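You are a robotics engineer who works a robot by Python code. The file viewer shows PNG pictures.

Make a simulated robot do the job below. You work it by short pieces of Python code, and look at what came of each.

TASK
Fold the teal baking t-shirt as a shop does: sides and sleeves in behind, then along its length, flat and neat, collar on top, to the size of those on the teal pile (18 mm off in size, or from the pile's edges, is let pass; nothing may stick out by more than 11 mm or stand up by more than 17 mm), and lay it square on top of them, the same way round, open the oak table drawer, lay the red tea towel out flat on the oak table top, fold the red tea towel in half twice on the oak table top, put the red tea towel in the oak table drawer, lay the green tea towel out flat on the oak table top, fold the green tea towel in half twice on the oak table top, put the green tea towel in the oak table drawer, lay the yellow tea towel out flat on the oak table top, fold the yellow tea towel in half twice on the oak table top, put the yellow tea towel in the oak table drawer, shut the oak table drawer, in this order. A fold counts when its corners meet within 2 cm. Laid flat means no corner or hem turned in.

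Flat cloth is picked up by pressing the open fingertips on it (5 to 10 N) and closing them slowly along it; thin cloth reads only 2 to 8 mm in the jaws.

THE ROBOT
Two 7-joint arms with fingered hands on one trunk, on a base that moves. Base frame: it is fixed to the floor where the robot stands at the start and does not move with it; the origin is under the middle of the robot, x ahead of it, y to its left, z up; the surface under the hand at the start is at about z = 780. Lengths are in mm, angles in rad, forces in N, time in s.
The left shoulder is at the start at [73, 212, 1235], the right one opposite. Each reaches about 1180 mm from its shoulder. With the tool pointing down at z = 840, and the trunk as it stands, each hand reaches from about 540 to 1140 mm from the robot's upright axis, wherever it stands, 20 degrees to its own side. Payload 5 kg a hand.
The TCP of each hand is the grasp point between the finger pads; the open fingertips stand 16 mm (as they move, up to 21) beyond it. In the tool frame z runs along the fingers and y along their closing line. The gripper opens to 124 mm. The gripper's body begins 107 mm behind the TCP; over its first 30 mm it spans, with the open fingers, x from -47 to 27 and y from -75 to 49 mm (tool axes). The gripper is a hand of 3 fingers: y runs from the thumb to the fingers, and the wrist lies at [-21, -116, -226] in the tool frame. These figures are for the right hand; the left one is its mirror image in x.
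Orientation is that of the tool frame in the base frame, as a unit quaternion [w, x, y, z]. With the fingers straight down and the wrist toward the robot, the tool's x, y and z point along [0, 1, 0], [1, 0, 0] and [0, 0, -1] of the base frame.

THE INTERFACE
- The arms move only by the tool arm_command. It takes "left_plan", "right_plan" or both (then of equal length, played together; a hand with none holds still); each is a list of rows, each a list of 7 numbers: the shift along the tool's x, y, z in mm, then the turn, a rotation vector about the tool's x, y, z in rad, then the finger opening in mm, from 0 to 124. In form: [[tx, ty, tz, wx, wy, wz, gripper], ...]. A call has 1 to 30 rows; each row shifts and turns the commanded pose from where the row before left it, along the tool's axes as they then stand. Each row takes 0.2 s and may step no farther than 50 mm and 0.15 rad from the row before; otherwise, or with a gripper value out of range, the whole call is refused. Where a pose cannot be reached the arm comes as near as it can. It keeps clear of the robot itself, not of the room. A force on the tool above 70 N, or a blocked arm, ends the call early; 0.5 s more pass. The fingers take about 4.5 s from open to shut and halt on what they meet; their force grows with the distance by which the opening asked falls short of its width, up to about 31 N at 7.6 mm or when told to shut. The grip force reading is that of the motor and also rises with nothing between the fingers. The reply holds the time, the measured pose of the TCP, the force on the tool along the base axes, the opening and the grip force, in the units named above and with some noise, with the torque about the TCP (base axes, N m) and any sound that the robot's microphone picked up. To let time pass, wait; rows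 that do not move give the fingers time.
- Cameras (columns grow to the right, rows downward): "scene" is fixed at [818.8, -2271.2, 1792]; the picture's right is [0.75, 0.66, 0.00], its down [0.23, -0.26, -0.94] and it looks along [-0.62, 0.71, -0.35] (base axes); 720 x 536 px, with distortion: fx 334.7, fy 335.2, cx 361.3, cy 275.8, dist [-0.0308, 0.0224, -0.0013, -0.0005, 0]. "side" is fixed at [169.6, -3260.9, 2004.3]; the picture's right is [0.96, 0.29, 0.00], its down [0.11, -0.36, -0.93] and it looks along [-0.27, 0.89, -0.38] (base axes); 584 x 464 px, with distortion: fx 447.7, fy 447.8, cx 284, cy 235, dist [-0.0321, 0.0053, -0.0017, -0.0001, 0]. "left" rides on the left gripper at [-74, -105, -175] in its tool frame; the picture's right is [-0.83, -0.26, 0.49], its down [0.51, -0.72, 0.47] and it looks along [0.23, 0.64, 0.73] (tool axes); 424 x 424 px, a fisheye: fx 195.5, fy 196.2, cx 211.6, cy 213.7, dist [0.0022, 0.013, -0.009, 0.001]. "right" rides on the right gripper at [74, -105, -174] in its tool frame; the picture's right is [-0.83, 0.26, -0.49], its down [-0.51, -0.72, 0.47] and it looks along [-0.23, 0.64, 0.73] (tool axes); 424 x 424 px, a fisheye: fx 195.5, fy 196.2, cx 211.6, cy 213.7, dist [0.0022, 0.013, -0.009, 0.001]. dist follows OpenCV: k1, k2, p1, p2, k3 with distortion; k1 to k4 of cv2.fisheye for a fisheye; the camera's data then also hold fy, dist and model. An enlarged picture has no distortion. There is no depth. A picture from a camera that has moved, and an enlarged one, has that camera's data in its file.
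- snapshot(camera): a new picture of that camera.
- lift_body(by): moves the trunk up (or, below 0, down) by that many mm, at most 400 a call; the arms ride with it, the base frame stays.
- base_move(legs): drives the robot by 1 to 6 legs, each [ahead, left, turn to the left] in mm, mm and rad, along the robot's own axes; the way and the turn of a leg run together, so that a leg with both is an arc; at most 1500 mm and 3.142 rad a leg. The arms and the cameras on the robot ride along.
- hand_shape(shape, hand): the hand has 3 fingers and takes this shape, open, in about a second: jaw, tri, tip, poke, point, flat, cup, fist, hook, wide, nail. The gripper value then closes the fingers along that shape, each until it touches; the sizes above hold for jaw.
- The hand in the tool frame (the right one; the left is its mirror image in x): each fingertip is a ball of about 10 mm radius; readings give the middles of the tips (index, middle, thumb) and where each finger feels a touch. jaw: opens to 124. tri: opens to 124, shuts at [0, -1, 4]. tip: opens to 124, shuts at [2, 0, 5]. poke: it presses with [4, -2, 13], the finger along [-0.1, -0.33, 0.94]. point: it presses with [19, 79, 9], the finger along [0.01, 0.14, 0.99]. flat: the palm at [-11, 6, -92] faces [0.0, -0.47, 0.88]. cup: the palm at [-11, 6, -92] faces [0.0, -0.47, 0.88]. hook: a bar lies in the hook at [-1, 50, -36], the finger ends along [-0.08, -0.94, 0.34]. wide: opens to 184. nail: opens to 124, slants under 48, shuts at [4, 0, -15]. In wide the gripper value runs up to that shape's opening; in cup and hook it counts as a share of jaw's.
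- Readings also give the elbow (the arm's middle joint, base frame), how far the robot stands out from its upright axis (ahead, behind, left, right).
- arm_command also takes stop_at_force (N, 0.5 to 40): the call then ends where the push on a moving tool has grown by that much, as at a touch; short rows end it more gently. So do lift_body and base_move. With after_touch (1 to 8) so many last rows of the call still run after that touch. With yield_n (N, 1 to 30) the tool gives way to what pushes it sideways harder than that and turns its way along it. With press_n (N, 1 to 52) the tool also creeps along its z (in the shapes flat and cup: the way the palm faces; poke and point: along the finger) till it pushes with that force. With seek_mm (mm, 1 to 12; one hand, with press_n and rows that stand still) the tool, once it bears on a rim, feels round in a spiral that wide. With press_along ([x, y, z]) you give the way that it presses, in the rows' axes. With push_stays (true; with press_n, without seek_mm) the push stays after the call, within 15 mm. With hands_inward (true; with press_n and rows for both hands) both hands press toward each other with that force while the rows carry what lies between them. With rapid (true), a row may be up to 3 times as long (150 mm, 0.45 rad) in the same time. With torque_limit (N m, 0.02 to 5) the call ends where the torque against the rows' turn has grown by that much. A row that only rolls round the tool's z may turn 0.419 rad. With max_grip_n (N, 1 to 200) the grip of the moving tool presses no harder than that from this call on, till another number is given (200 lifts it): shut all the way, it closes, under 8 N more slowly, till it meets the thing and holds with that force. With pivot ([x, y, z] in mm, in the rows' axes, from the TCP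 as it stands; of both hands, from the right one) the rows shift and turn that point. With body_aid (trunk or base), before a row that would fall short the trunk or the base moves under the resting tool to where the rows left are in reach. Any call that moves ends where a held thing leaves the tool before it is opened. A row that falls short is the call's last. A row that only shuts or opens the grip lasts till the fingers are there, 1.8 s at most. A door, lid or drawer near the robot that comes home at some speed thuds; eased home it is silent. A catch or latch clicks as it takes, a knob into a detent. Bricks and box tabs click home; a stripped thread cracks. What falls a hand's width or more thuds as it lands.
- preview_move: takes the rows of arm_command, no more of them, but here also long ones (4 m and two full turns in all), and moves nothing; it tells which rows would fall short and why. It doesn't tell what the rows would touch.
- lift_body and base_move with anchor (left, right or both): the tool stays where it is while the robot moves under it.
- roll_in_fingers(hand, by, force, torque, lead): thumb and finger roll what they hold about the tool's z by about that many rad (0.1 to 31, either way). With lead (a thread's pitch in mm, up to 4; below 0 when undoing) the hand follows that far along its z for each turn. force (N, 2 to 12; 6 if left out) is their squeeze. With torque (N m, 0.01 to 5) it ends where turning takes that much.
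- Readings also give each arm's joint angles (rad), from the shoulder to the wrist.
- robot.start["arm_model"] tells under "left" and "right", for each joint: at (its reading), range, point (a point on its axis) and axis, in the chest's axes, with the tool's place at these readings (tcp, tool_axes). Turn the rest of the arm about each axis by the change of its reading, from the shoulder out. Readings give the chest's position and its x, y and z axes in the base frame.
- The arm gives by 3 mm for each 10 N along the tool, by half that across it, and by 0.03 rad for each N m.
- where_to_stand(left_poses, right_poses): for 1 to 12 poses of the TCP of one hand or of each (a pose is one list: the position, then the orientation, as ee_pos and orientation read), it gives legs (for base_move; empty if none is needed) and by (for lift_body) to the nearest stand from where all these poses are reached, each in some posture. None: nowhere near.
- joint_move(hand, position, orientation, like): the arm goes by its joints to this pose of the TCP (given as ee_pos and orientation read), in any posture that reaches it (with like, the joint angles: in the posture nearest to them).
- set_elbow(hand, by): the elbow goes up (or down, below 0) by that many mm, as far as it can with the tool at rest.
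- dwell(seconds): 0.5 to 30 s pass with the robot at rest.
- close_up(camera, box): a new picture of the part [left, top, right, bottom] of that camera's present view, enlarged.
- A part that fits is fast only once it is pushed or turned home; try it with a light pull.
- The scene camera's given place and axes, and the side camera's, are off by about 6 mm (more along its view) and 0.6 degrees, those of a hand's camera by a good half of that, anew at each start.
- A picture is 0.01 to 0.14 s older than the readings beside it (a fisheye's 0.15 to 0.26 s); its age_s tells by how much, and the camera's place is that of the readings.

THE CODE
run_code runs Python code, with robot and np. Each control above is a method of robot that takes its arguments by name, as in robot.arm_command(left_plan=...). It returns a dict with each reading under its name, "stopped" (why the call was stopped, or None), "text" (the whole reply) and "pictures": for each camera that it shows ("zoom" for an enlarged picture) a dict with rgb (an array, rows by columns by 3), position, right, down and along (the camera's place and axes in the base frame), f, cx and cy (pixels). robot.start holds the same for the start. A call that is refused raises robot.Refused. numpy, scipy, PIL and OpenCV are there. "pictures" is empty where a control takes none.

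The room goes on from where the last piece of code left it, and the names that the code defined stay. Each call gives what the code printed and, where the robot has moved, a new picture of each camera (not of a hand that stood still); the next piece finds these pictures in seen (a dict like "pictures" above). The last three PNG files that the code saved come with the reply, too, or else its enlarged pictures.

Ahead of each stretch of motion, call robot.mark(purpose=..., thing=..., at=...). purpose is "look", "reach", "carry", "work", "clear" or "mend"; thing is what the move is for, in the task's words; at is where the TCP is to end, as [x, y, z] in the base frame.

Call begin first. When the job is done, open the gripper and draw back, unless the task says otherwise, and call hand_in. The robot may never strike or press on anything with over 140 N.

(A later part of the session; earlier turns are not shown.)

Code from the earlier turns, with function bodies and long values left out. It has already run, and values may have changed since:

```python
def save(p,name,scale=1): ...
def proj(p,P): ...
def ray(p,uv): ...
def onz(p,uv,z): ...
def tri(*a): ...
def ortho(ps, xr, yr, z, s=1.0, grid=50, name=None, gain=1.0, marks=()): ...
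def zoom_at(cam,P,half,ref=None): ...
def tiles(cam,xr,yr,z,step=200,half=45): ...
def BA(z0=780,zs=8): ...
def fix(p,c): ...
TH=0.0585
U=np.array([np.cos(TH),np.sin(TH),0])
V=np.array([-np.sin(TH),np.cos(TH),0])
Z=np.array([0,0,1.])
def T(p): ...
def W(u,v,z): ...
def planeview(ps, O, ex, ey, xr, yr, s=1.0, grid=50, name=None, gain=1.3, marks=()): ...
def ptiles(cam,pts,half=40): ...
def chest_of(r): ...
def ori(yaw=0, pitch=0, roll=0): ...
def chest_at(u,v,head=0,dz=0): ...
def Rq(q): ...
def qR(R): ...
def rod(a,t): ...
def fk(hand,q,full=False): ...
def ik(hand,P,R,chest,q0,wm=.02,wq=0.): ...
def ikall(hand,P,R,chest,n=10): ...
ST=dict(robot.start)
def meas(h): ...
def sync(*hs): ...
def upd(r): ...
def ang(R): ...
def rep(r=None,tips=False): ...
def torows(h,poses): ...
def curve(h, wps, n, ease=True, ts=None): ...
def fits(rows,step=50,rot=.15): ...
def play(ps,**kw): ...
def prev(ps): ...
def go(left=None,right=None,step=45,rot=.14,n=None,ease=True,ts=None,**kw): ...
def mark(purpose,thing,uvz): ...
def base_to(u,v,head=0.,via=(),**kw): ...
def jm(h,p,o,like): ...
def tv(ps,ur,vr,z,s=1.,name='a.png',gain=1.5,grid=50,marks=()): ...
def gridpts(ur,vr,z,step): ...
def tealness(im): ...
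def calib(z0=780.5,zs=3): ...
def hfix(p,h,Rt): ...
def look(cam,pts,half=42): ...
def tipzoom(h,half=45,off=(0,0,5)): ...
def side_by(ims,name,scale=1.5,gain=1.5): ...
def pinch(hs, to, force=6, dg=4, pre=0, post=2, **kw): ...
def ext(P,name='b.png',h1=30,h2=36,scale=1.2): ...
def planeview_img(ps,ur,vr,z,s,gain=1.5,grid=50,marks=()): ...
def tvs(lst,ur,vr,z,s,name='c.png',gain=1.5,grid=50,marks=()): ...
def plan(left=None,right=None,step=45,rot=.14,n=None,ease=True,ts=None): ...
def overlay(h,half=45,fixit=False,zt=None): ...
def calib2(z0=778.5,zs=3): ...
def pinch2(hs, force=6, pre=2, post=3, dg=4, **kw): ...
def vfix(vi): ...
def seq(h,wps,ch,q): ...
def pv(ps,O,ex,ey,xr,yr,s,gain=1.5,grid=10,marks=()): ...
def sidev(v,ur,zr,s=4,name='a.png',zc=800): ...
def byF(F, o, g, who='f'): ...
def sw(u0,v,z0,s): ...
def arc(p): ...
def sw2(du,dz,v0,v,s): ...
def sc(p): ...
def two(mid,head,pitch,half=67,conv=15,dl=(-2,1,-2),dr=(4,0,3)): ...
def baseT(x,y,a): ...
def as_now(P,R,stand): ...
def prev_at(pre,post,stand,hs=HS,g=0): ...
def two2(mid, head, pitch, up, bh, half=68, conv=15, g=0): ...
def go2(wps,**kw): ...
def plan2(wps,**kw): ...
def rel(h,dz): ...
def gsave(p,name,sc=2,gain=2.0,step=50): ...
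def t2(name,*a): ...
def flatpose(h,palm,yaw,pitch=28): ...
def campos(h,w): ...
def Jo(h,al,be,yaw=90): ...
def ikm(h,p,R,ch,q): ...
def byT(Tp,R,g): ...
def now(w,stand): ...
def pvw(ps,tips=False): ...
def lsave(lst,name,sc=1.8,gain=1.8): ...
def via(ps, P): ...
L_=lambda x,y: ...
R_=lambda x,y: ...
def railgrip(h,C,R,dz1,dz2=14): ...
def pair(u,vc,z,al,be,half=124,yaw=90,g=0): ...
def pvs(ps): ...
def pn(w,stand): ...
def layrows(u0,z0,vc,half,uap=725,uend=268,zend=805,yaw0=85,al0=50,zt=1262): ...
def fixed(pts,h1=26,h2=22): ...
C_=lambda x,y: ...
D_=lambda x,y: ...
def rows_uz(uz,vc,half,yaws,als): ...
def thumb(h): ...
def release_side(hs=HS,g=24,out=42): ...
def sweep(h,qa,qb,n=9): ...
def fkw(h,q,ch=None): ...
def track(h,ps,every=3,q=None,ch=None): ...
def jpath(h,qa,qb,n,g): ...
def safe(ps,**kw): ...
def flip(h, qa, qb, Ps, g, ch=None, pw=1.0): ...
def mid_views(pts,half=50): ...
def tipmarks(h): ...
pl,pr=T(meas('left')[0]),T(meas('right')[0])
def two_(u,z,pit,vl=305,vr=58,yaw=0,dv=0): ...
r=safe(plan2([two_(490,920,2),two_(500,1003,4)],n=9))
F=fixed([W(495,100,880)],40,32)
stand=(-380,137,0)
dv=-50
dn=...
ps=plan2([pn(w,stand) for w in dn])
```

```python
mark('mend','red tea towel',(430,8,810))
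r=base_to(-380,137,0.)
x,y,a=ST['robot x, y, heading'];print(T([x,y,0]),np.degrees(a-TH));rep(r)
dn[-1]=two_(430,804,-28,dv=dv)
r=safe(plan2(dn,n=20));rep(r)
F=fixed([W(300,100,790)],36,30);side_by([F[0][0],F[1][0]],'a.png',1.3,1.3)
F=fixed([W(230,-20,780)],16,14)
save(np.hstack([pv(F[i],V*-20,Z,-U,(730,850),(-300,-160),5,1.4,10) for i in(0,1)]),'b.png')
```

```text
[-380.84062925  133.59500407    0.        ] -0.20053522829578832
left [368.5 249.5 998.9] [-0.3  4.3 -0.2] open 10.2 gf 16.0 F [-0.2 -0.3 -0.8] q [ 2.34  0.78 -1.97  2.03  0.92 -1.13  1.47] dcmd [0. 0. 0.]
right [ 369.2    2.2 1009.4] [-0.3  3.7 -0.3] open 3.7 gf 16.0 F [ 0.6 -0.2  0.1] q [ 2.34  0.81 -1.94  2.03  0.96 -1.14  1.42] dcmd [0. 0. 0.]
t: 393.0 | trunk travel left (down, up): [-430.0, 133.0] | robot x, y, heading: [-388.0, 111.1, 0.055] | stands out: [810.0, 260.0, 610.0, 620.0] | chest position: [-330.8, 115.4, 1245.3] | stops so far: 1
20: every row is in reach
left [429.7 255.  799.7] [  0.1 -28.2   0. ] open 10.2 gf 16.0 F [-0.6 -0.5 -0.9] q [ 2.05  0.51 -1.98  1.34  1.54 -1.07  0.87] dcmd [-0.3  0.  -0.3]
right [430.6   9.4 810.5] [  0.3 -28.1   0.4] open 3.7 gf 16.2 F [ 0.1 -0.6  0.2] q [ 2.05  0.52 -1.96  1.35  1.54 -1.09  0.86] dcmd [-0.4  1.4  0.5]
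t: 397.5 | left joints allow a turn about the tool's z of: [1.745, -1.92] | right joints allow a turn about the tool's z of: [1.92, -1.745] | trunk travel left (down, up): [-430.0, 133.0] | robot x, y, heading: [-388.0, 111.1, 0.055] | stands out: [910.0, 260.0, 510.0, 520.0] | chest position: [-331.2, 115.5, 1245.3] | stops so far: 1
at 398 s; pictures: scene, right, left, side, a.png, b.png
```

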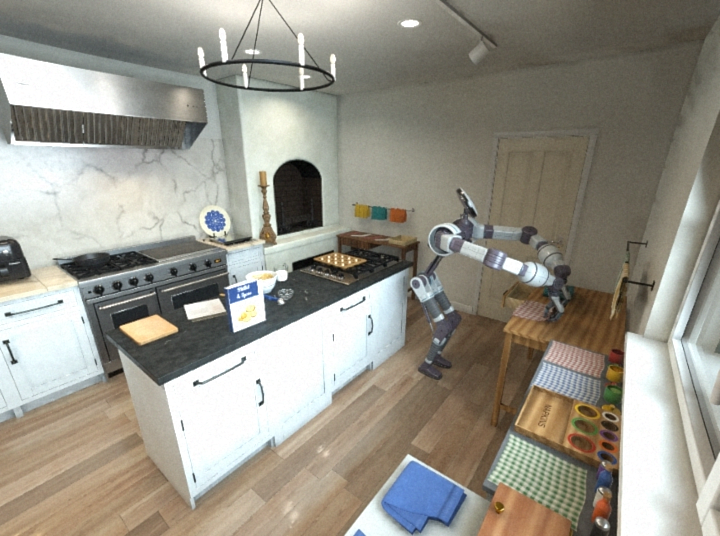

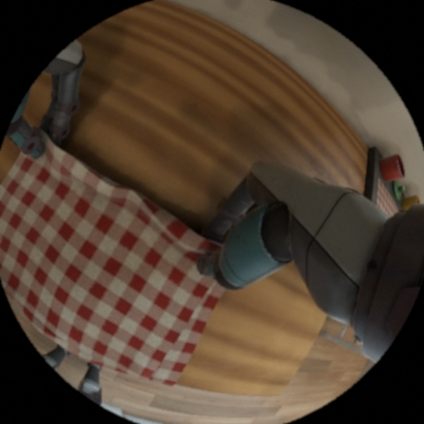

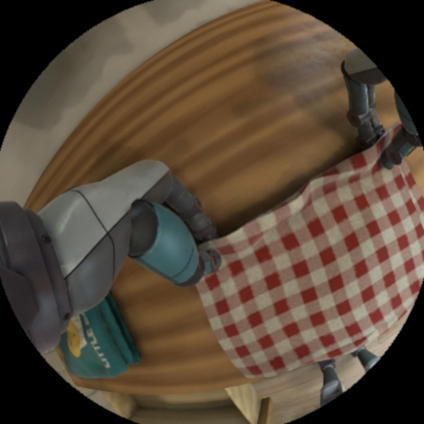

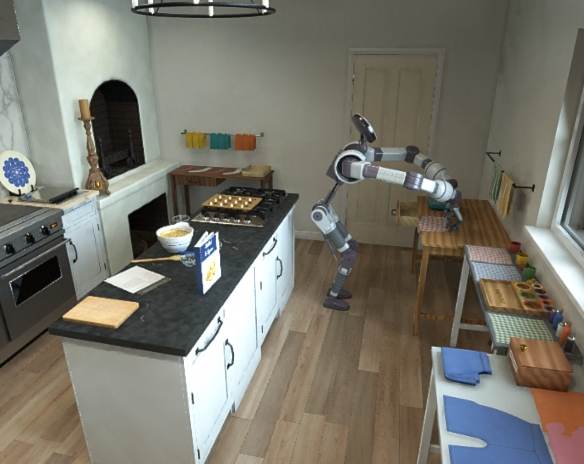

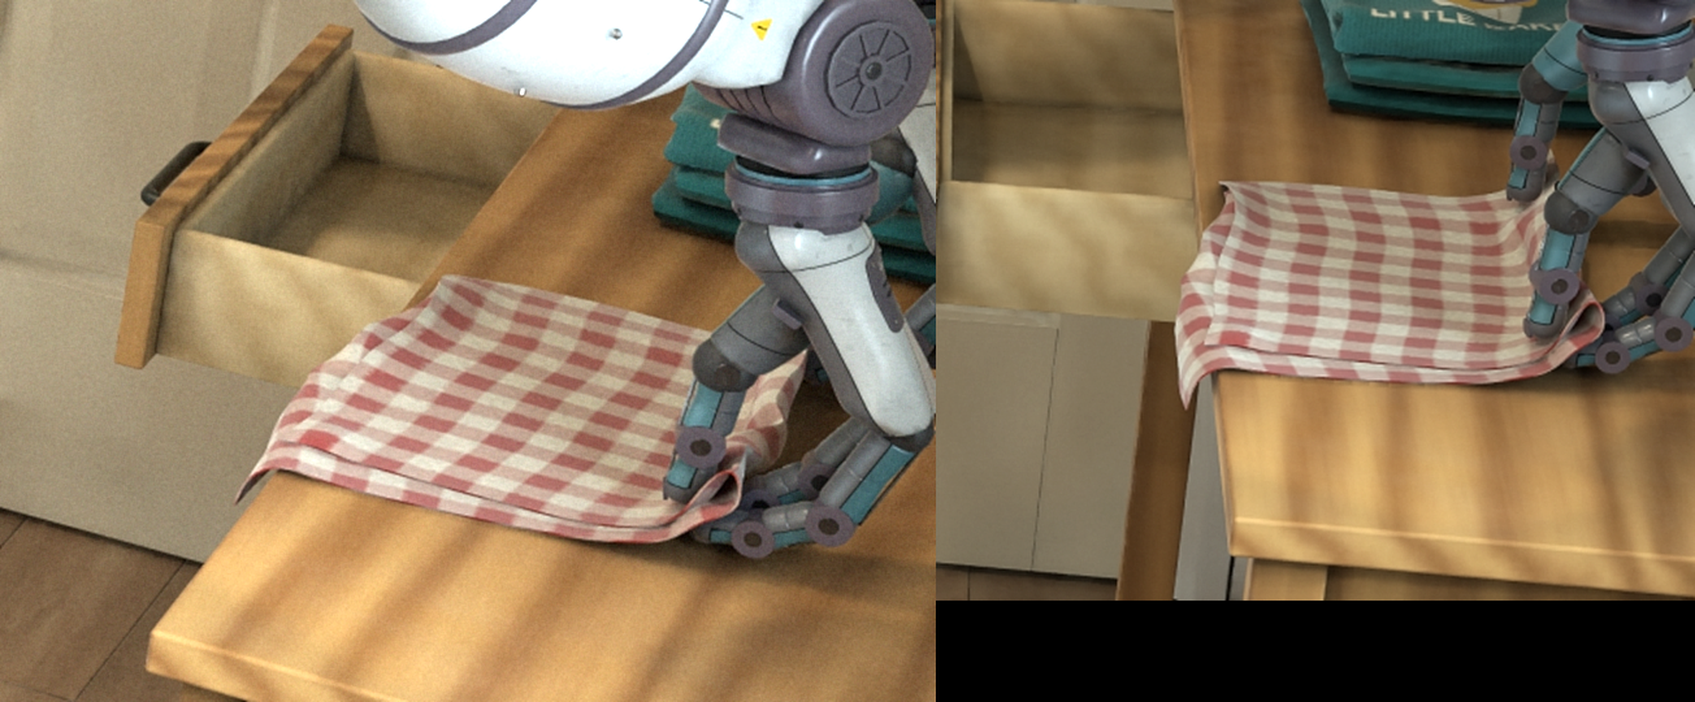

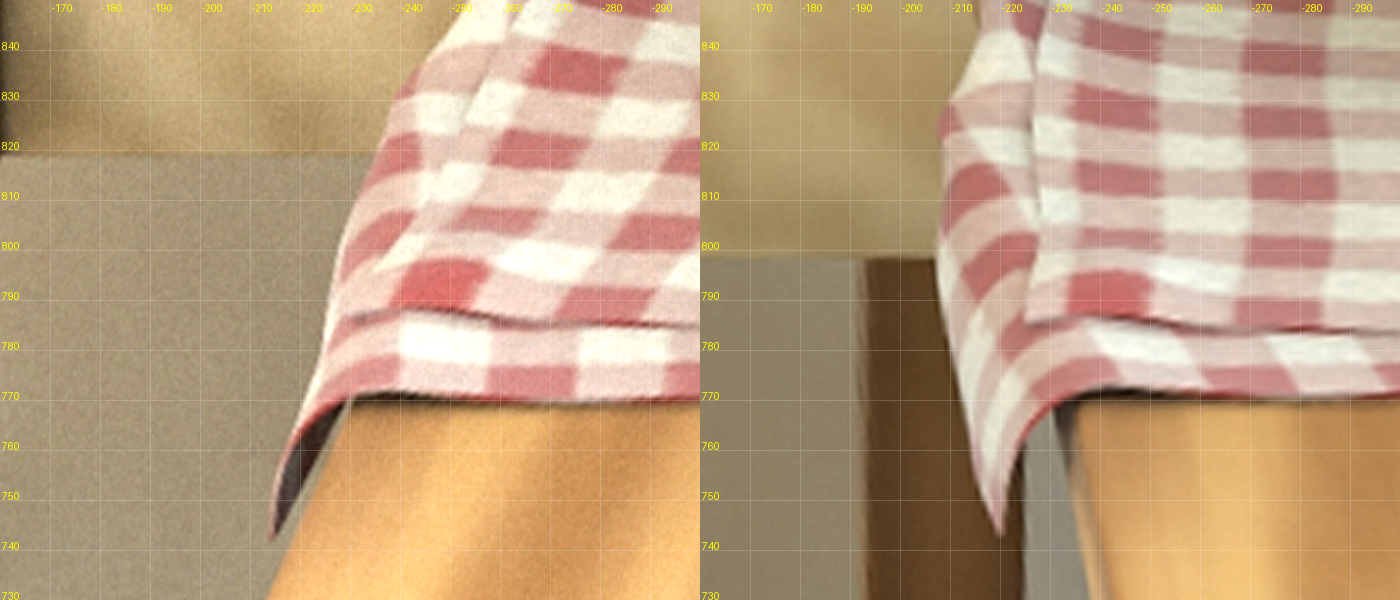

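```python
F=fixed([W(240,260,780),W(240,100,780)],16,14)
side_by([F[0][0],F[1][0]],'a.png',1.3,1.3)
VL=look('left',[W(240,260,780),W(240,130,780),W(330,250,780)],42);VR=look('right',[W(240,0,780),W(240,130,780),W(330,10,780)],42)
tvs([VL,VR],(190,450),(-60,320),779,2.2,'b.png',1.6,20)
side_by([VL[1],VR[1]],'c.png',1.6,1.7)
```

```text
at 398 s; pictures: a.png, b.png, c.png
```

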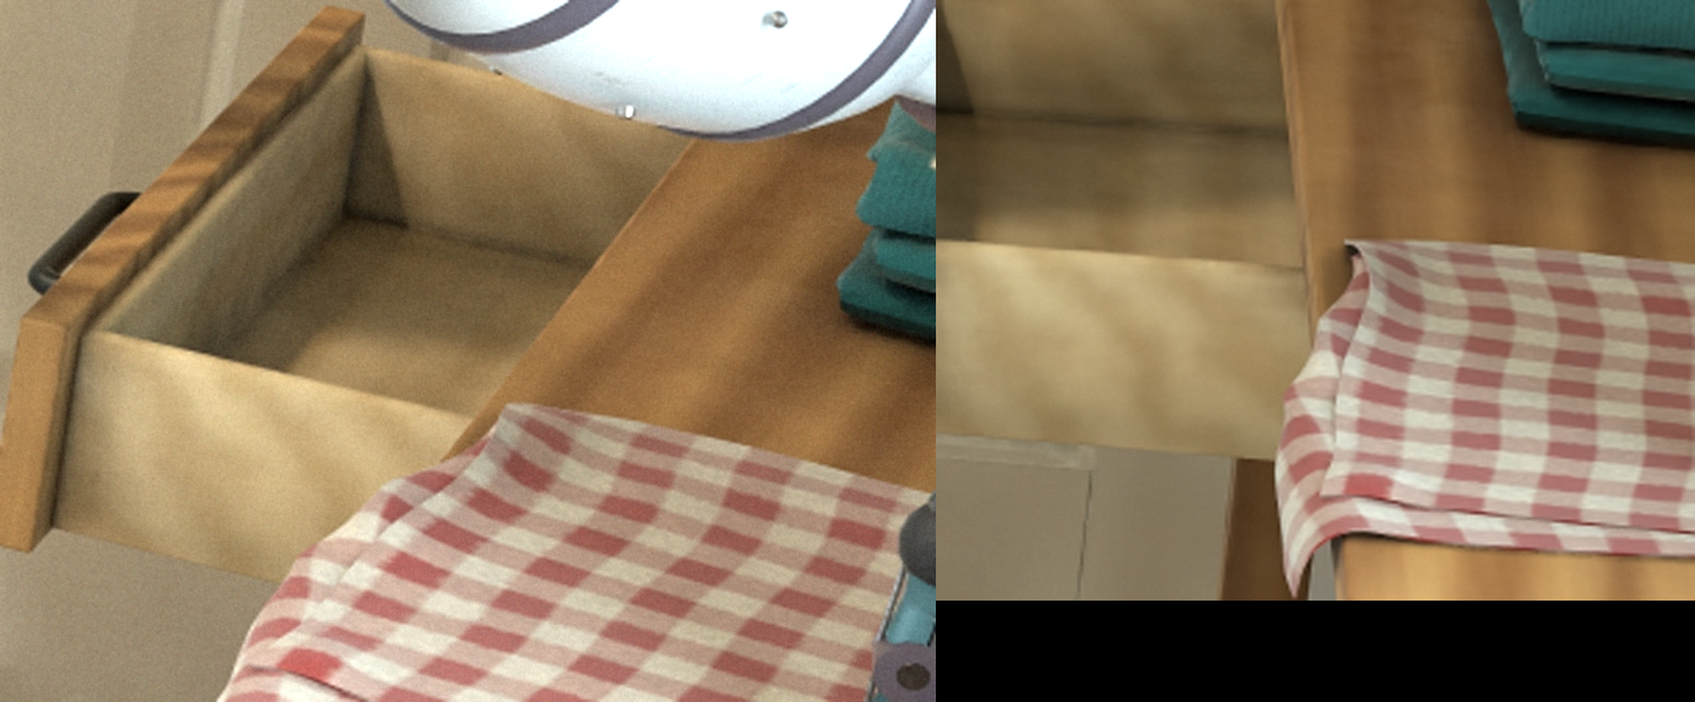

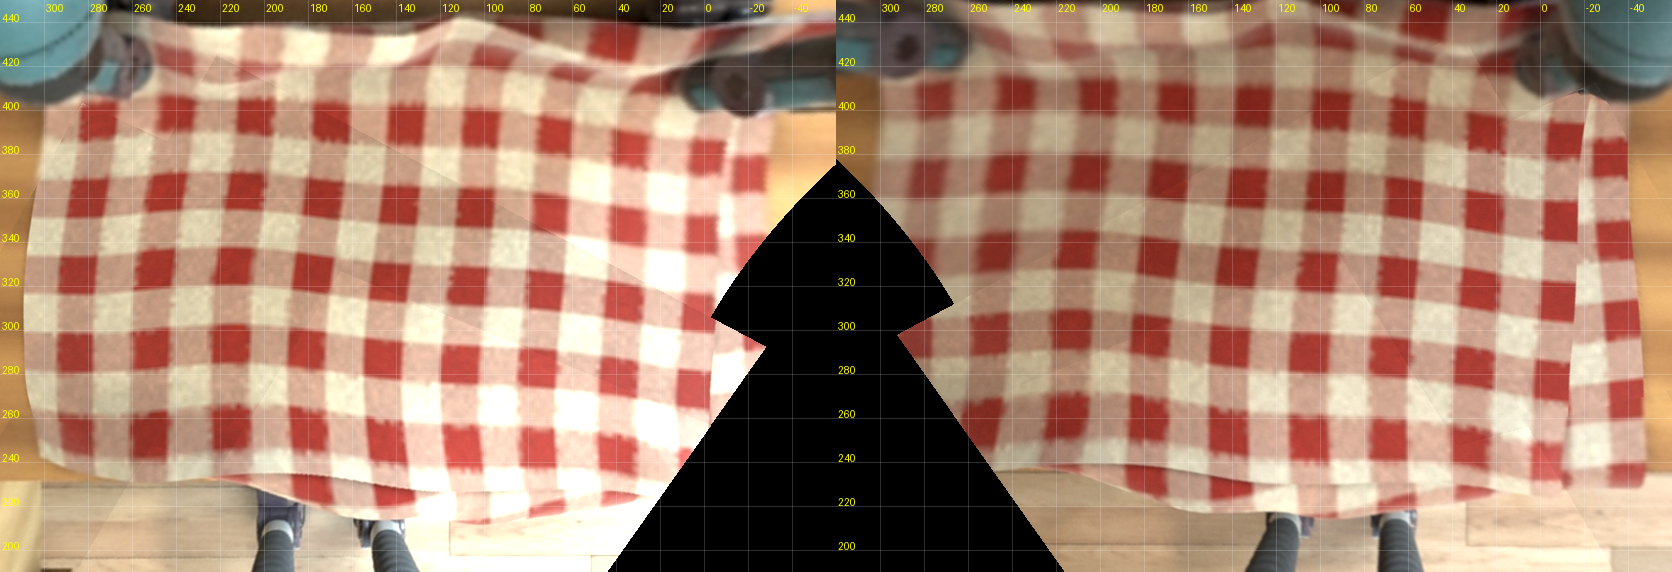

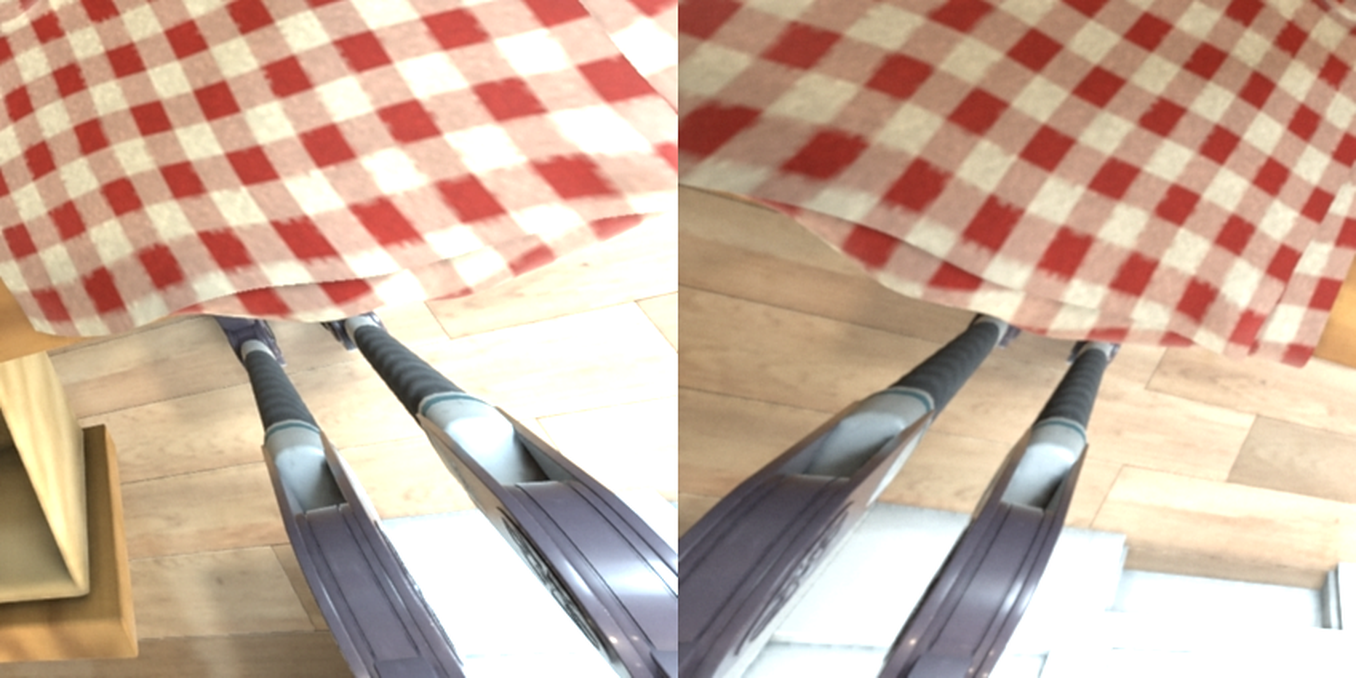

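```python
sync()
dn=[two_(380,870,-15,dv=dv),two_(290,990,2,dv=dv),two_(235,1055,12,dv=dv),two_(180,1040,14,dv=dv),two_(172,945,10,dv=dv)]
ps=plan2(dn,n=18);track('left',ps['left'],6)
mark('mend','red tea towel',(172,8,950))
r=safe(ps);rep(r)
F=fixed([W(185,100,800)],36,30);side_by([F[0][0],F[1][0]],'a.png',1.3,1.3)
save(np.hstack([pv(F[i],V*v,Z,-U,(680,980),(-260,-110),2.6,1.4,10) for i,v in((0,-30),(1,-30),(0,280),(1,280))]),'b.png')
```

```text
l [337. 255. 925.] [ 0. -7. -0.] [ 2.14  0.79 -1.85  1.99  1.02 -1.19  1.35] 0 [  50.  660. 1260.]
    l [ 228.  255. 1051.] [-0. 12.  0.] [ 2.2   0.95 -1.7   2.45  0.75 -1.47  1.58] 0 [   0.  710. 1280.]
    l [172. 255. 941.] [-0. 10.  0.] [ 2.25  0.88 -2.07  2.5   0.57 -1.4   1.83] 8 [  20.  690. 1290.]
18: left hand would fall short: row 13, 14 (row 13: joint 4 at its end (1 is at the shoulder); short by 13.0 mm and 0.017 rad; the last pose is in reach with the trunk moved  / right hand would fall short: row 13, 14 (row 13: joint 4 at its end (1 is at the shoulder); short by 12.0 mm and 0.0 rad; the last pose is in reach with the trunk moved b
Traceback (most recent call last):
  File "code131", line 5, in <module>
    r=safe(ps);rep(r)
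  File "code117", line 12, in safe
    if 'every row' not in s: raise RuntimeError('not played')
                             ^^^^^^^^^^^^^^^^^^^^^^^^^^^^^^^^
RuntimeError: not played
at 398 s; pictures: scene, side
```

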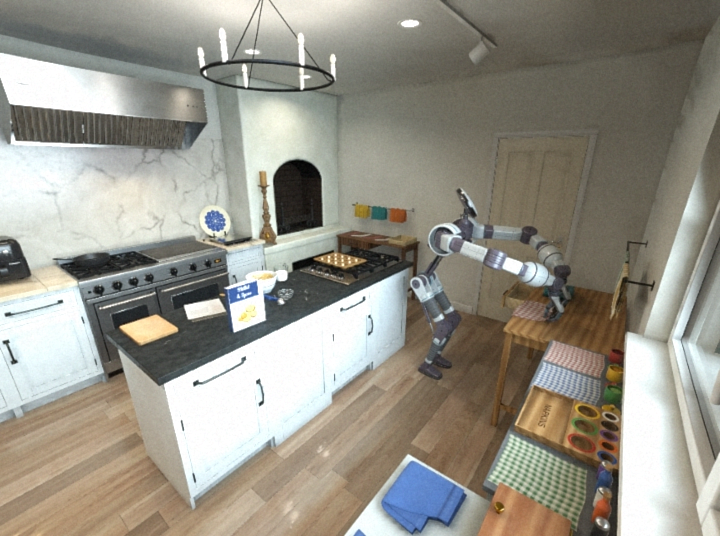

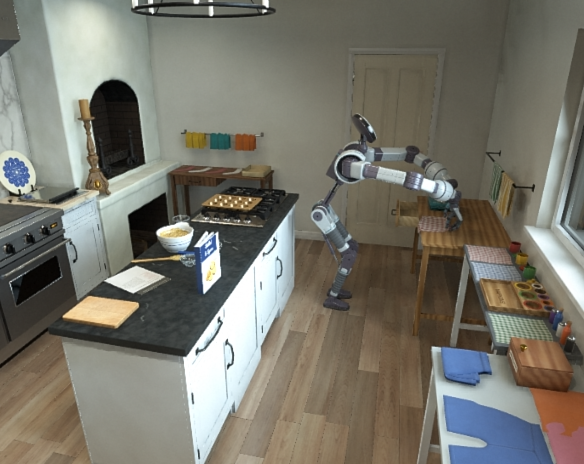

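```python
dn=[two_(380,870,-18,dv=dv),two_(290,990,-6,dv=dv),two_(235,1055,-2,dv=dv),two_(180,1040,-2,dv=dv),two_(172,945,-3,dv=dv)]
ps=plan2(dn,n=18);track('left',ps['left'],6)
mark('mend','red tea towel',(172,8,950))
r=safe(ps);rep(r)
F=fixed([W(185,100,800)],36,30);side_by([F[0][0],F[1][0]],'a.png',1.3,1.3)
save(np.hstack([pv(F[i],V*v,Z,-U,(680,980),(-260,-110),2.6,1.4,10) for i,v in((0,-30),(1,-30),(0,280),(1,280))]),'b.png')
```

```text
l [337. 255. 925.] [  0. -12.   0.] [ 2.16  0.77 -1.85  1.93  1.15 -1.2   1.27] 0 [  60.  650. 1270.]
    l [ 228.  255. 1051.] [-0. -2. -0.] [ 2.25  0.92 -1.68  2.32  1.09 -1.43  1.45] 0 [  10.  700. 1300.]
    l [172. 255. 941.] [-0. -3. -0.] [ 2.05  0.94 -1.75  2.44  0.83 -1.44  1.58] 0 [  10.  710. 1230.]
18: every row is in reach
left [172.  255.2 939.9] [ 0.1 -2.8  0.1] open 10.1 gf 16.2 F [-0.1 -1.  -0.9] q [ 2.33  0.88 -2.06  2.44  0.85 -1.3   1.72] dcmd [ 0.   0.2 -1.1]
right [173.3   8.3 949.6] [-0.2 -2.8 -0.2] open 3.7 gf 15.8 F [ 0.3 -0.2  0.1] q [ 2.32  0.9  -2.03  2.44  0.87 -1.31  1.69] dcmd [ 0.3  0.3 -1.4]
t: 402.2 | left joints allow a turn about the tool's z of: [4.363, -1.396] | right joints allow a turn about the tool's z of: [1.396, -4.363] | trunk travel left (down, up): [-430.0, 133.0] | robot x, y, heading: [-388.0, 111.1, 0.055] | stands out: [620.0, 260.0, 650.0, 650.0] | chest position: [-330.8, 115.4, 1245.4] | stops so far: 1
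at 402 s; pictures: scene, right, left, side, a.png, b.png
```

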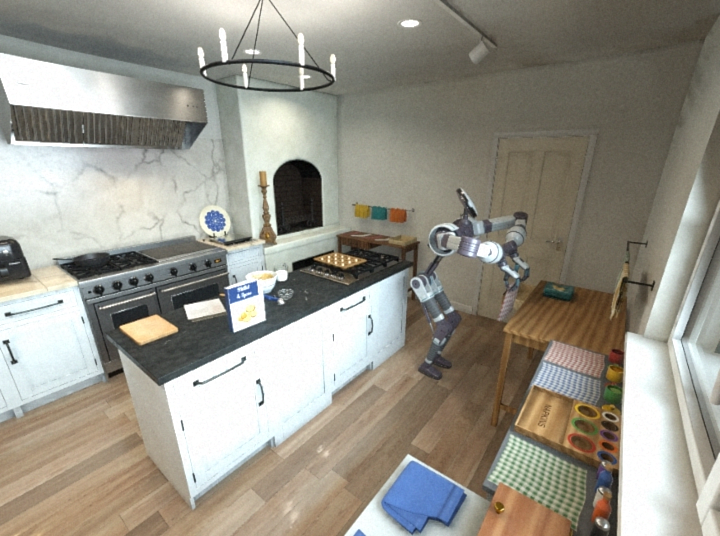

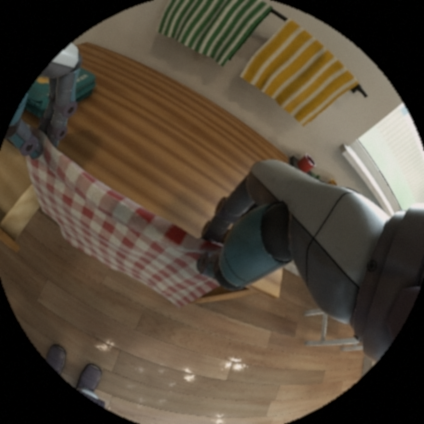

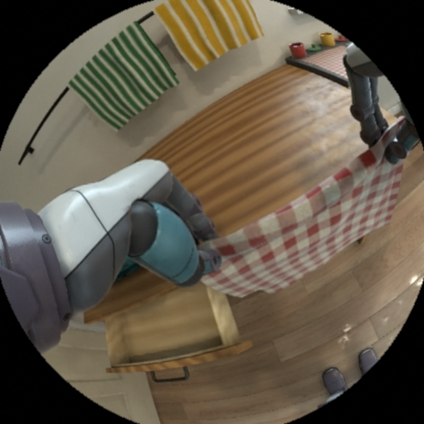

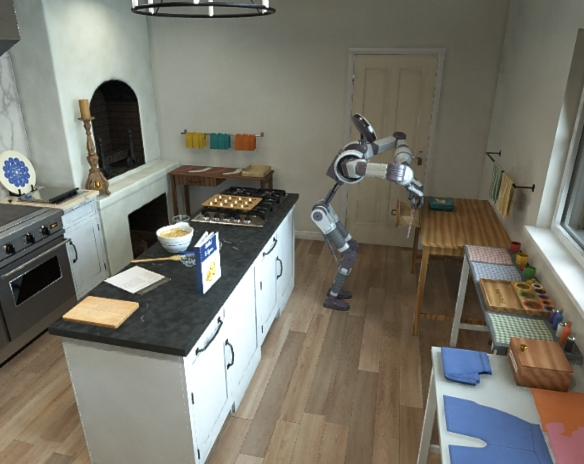

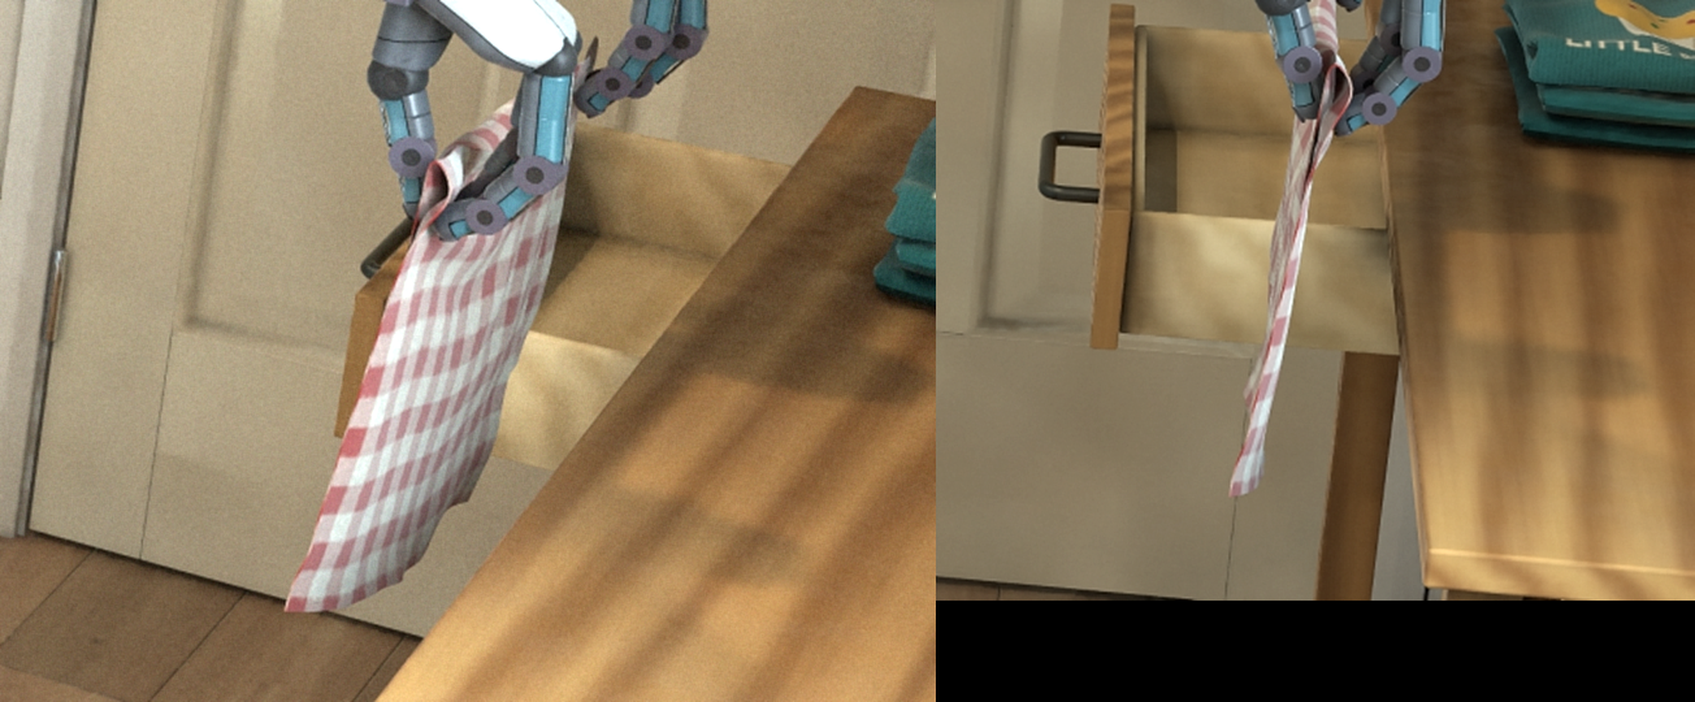

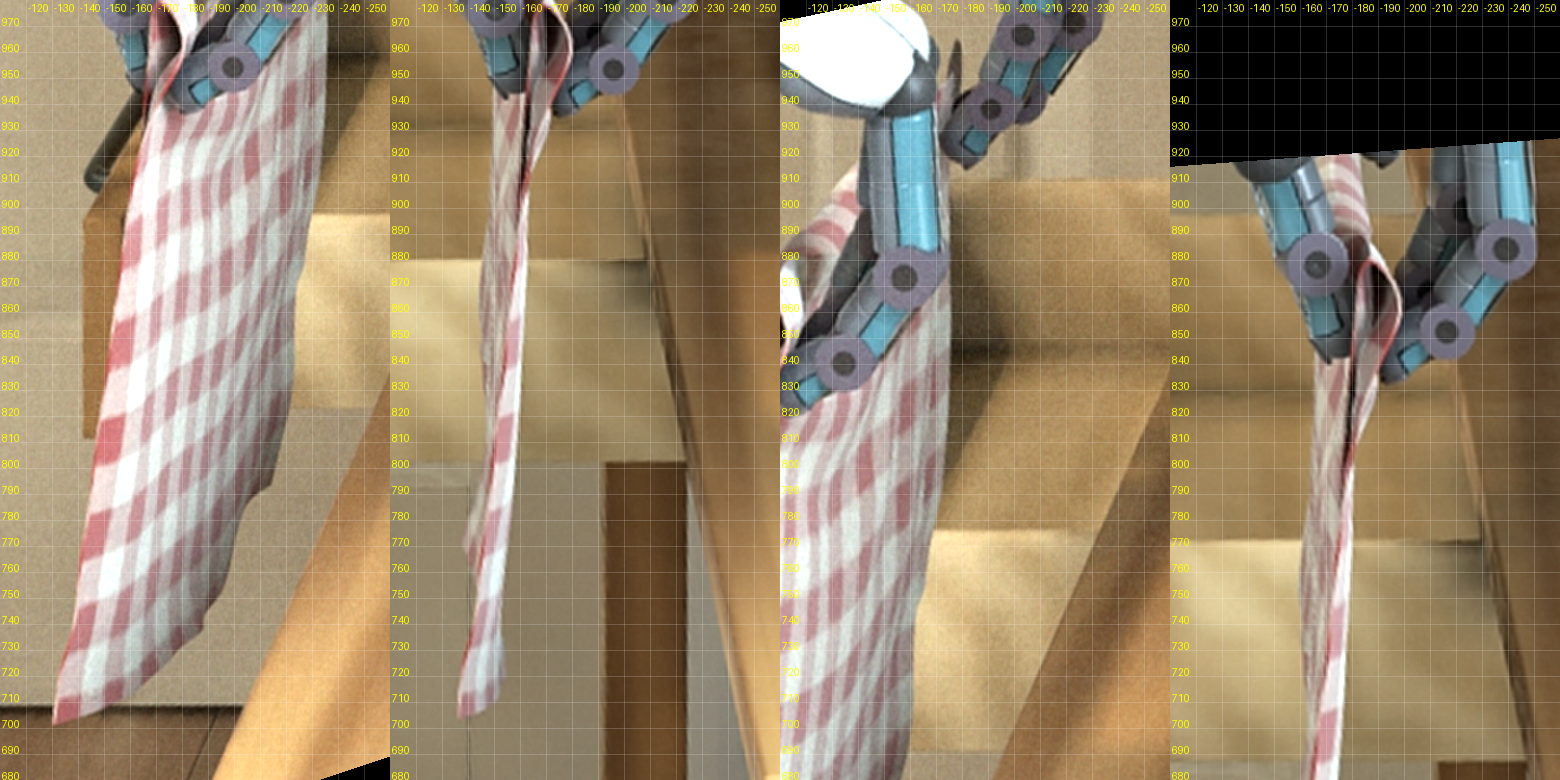

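```python
def two3(ur,ul,z,pit,vl,vr): return dict(left=((ul,vl,z-4),(0,pit,0),0),right=((ur,vr,z+6),(0,pit,0),0))
dn=[two3(275,285,905,-10,254,9),two3(375,402,842,-20,252,10),two3(434,474,804,-27,250,10)]
mark('mend','red tea towel',(434,10,810))
r=safe(plan2(dn,n=13));rep(r)
F=fixed([W(300,100,790)],36,30);side_by([F[0][0],F[1][0]],'a.png',1.3,1.3)
F=fixed([W(230,-20,780),W(230,250,780)],16,14)
save(np.vstack([np.hstack([pv([F[i][k]],V*v,Z,-U,(730,820),(-300,-160),5,1.4,10) for i in(0,1)]) for k,v in((0,-45),(1,265))]),'b.png')
VL=look('left',[W(240,260,780),W(240,130,780),W(350,250,780)],46);VR=look('right',[W(240,0,780),W(240,130,780),W(330,10,780)],46)
tvs([VL,VR],(190,480),(-70,330),779,2,'c.png',1.6,20)
```

```text
13: every row is in reach
left [473.1 249.2 800.6] [ -0.1 -27.2  -0.2] open 10.1 gf 16.0 F [-0.4 -0.7 -0.1] q [ 2.04  0.44 -1.98  1.19  1.59 -1.06  0.78] dcmd [-0.9 -0.8  0.6]
right [433.8  10.3 809.4] [ -0.  -26.7  -0. ] open 3.7 gf 16.2 F [ 0.1 -0.7  0.4] q [ 2.07  0.52 -1.98  1.36  1.52 -1.06  0.88] dcmd [-0.2  0.3 -0.6]
t: 405.3 | left joints allow a turn about the tool's z of: [1.396, -1.571] | right joints allow a turn about the tool's z of: [1.92, -1.745] | trunk travel left (down, up): [-430.0, 133.0] | robot x, y, heading: [-388.0, 111.1, 0.055] | stands out: [950.0, 260.0, 480.0, 510.0] | chest position: [-330.9, 115.4, 1244.7] | stops so far: 1
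at 405 s; pictures: scene, right, left, side, a.png, b.png, c.png
```

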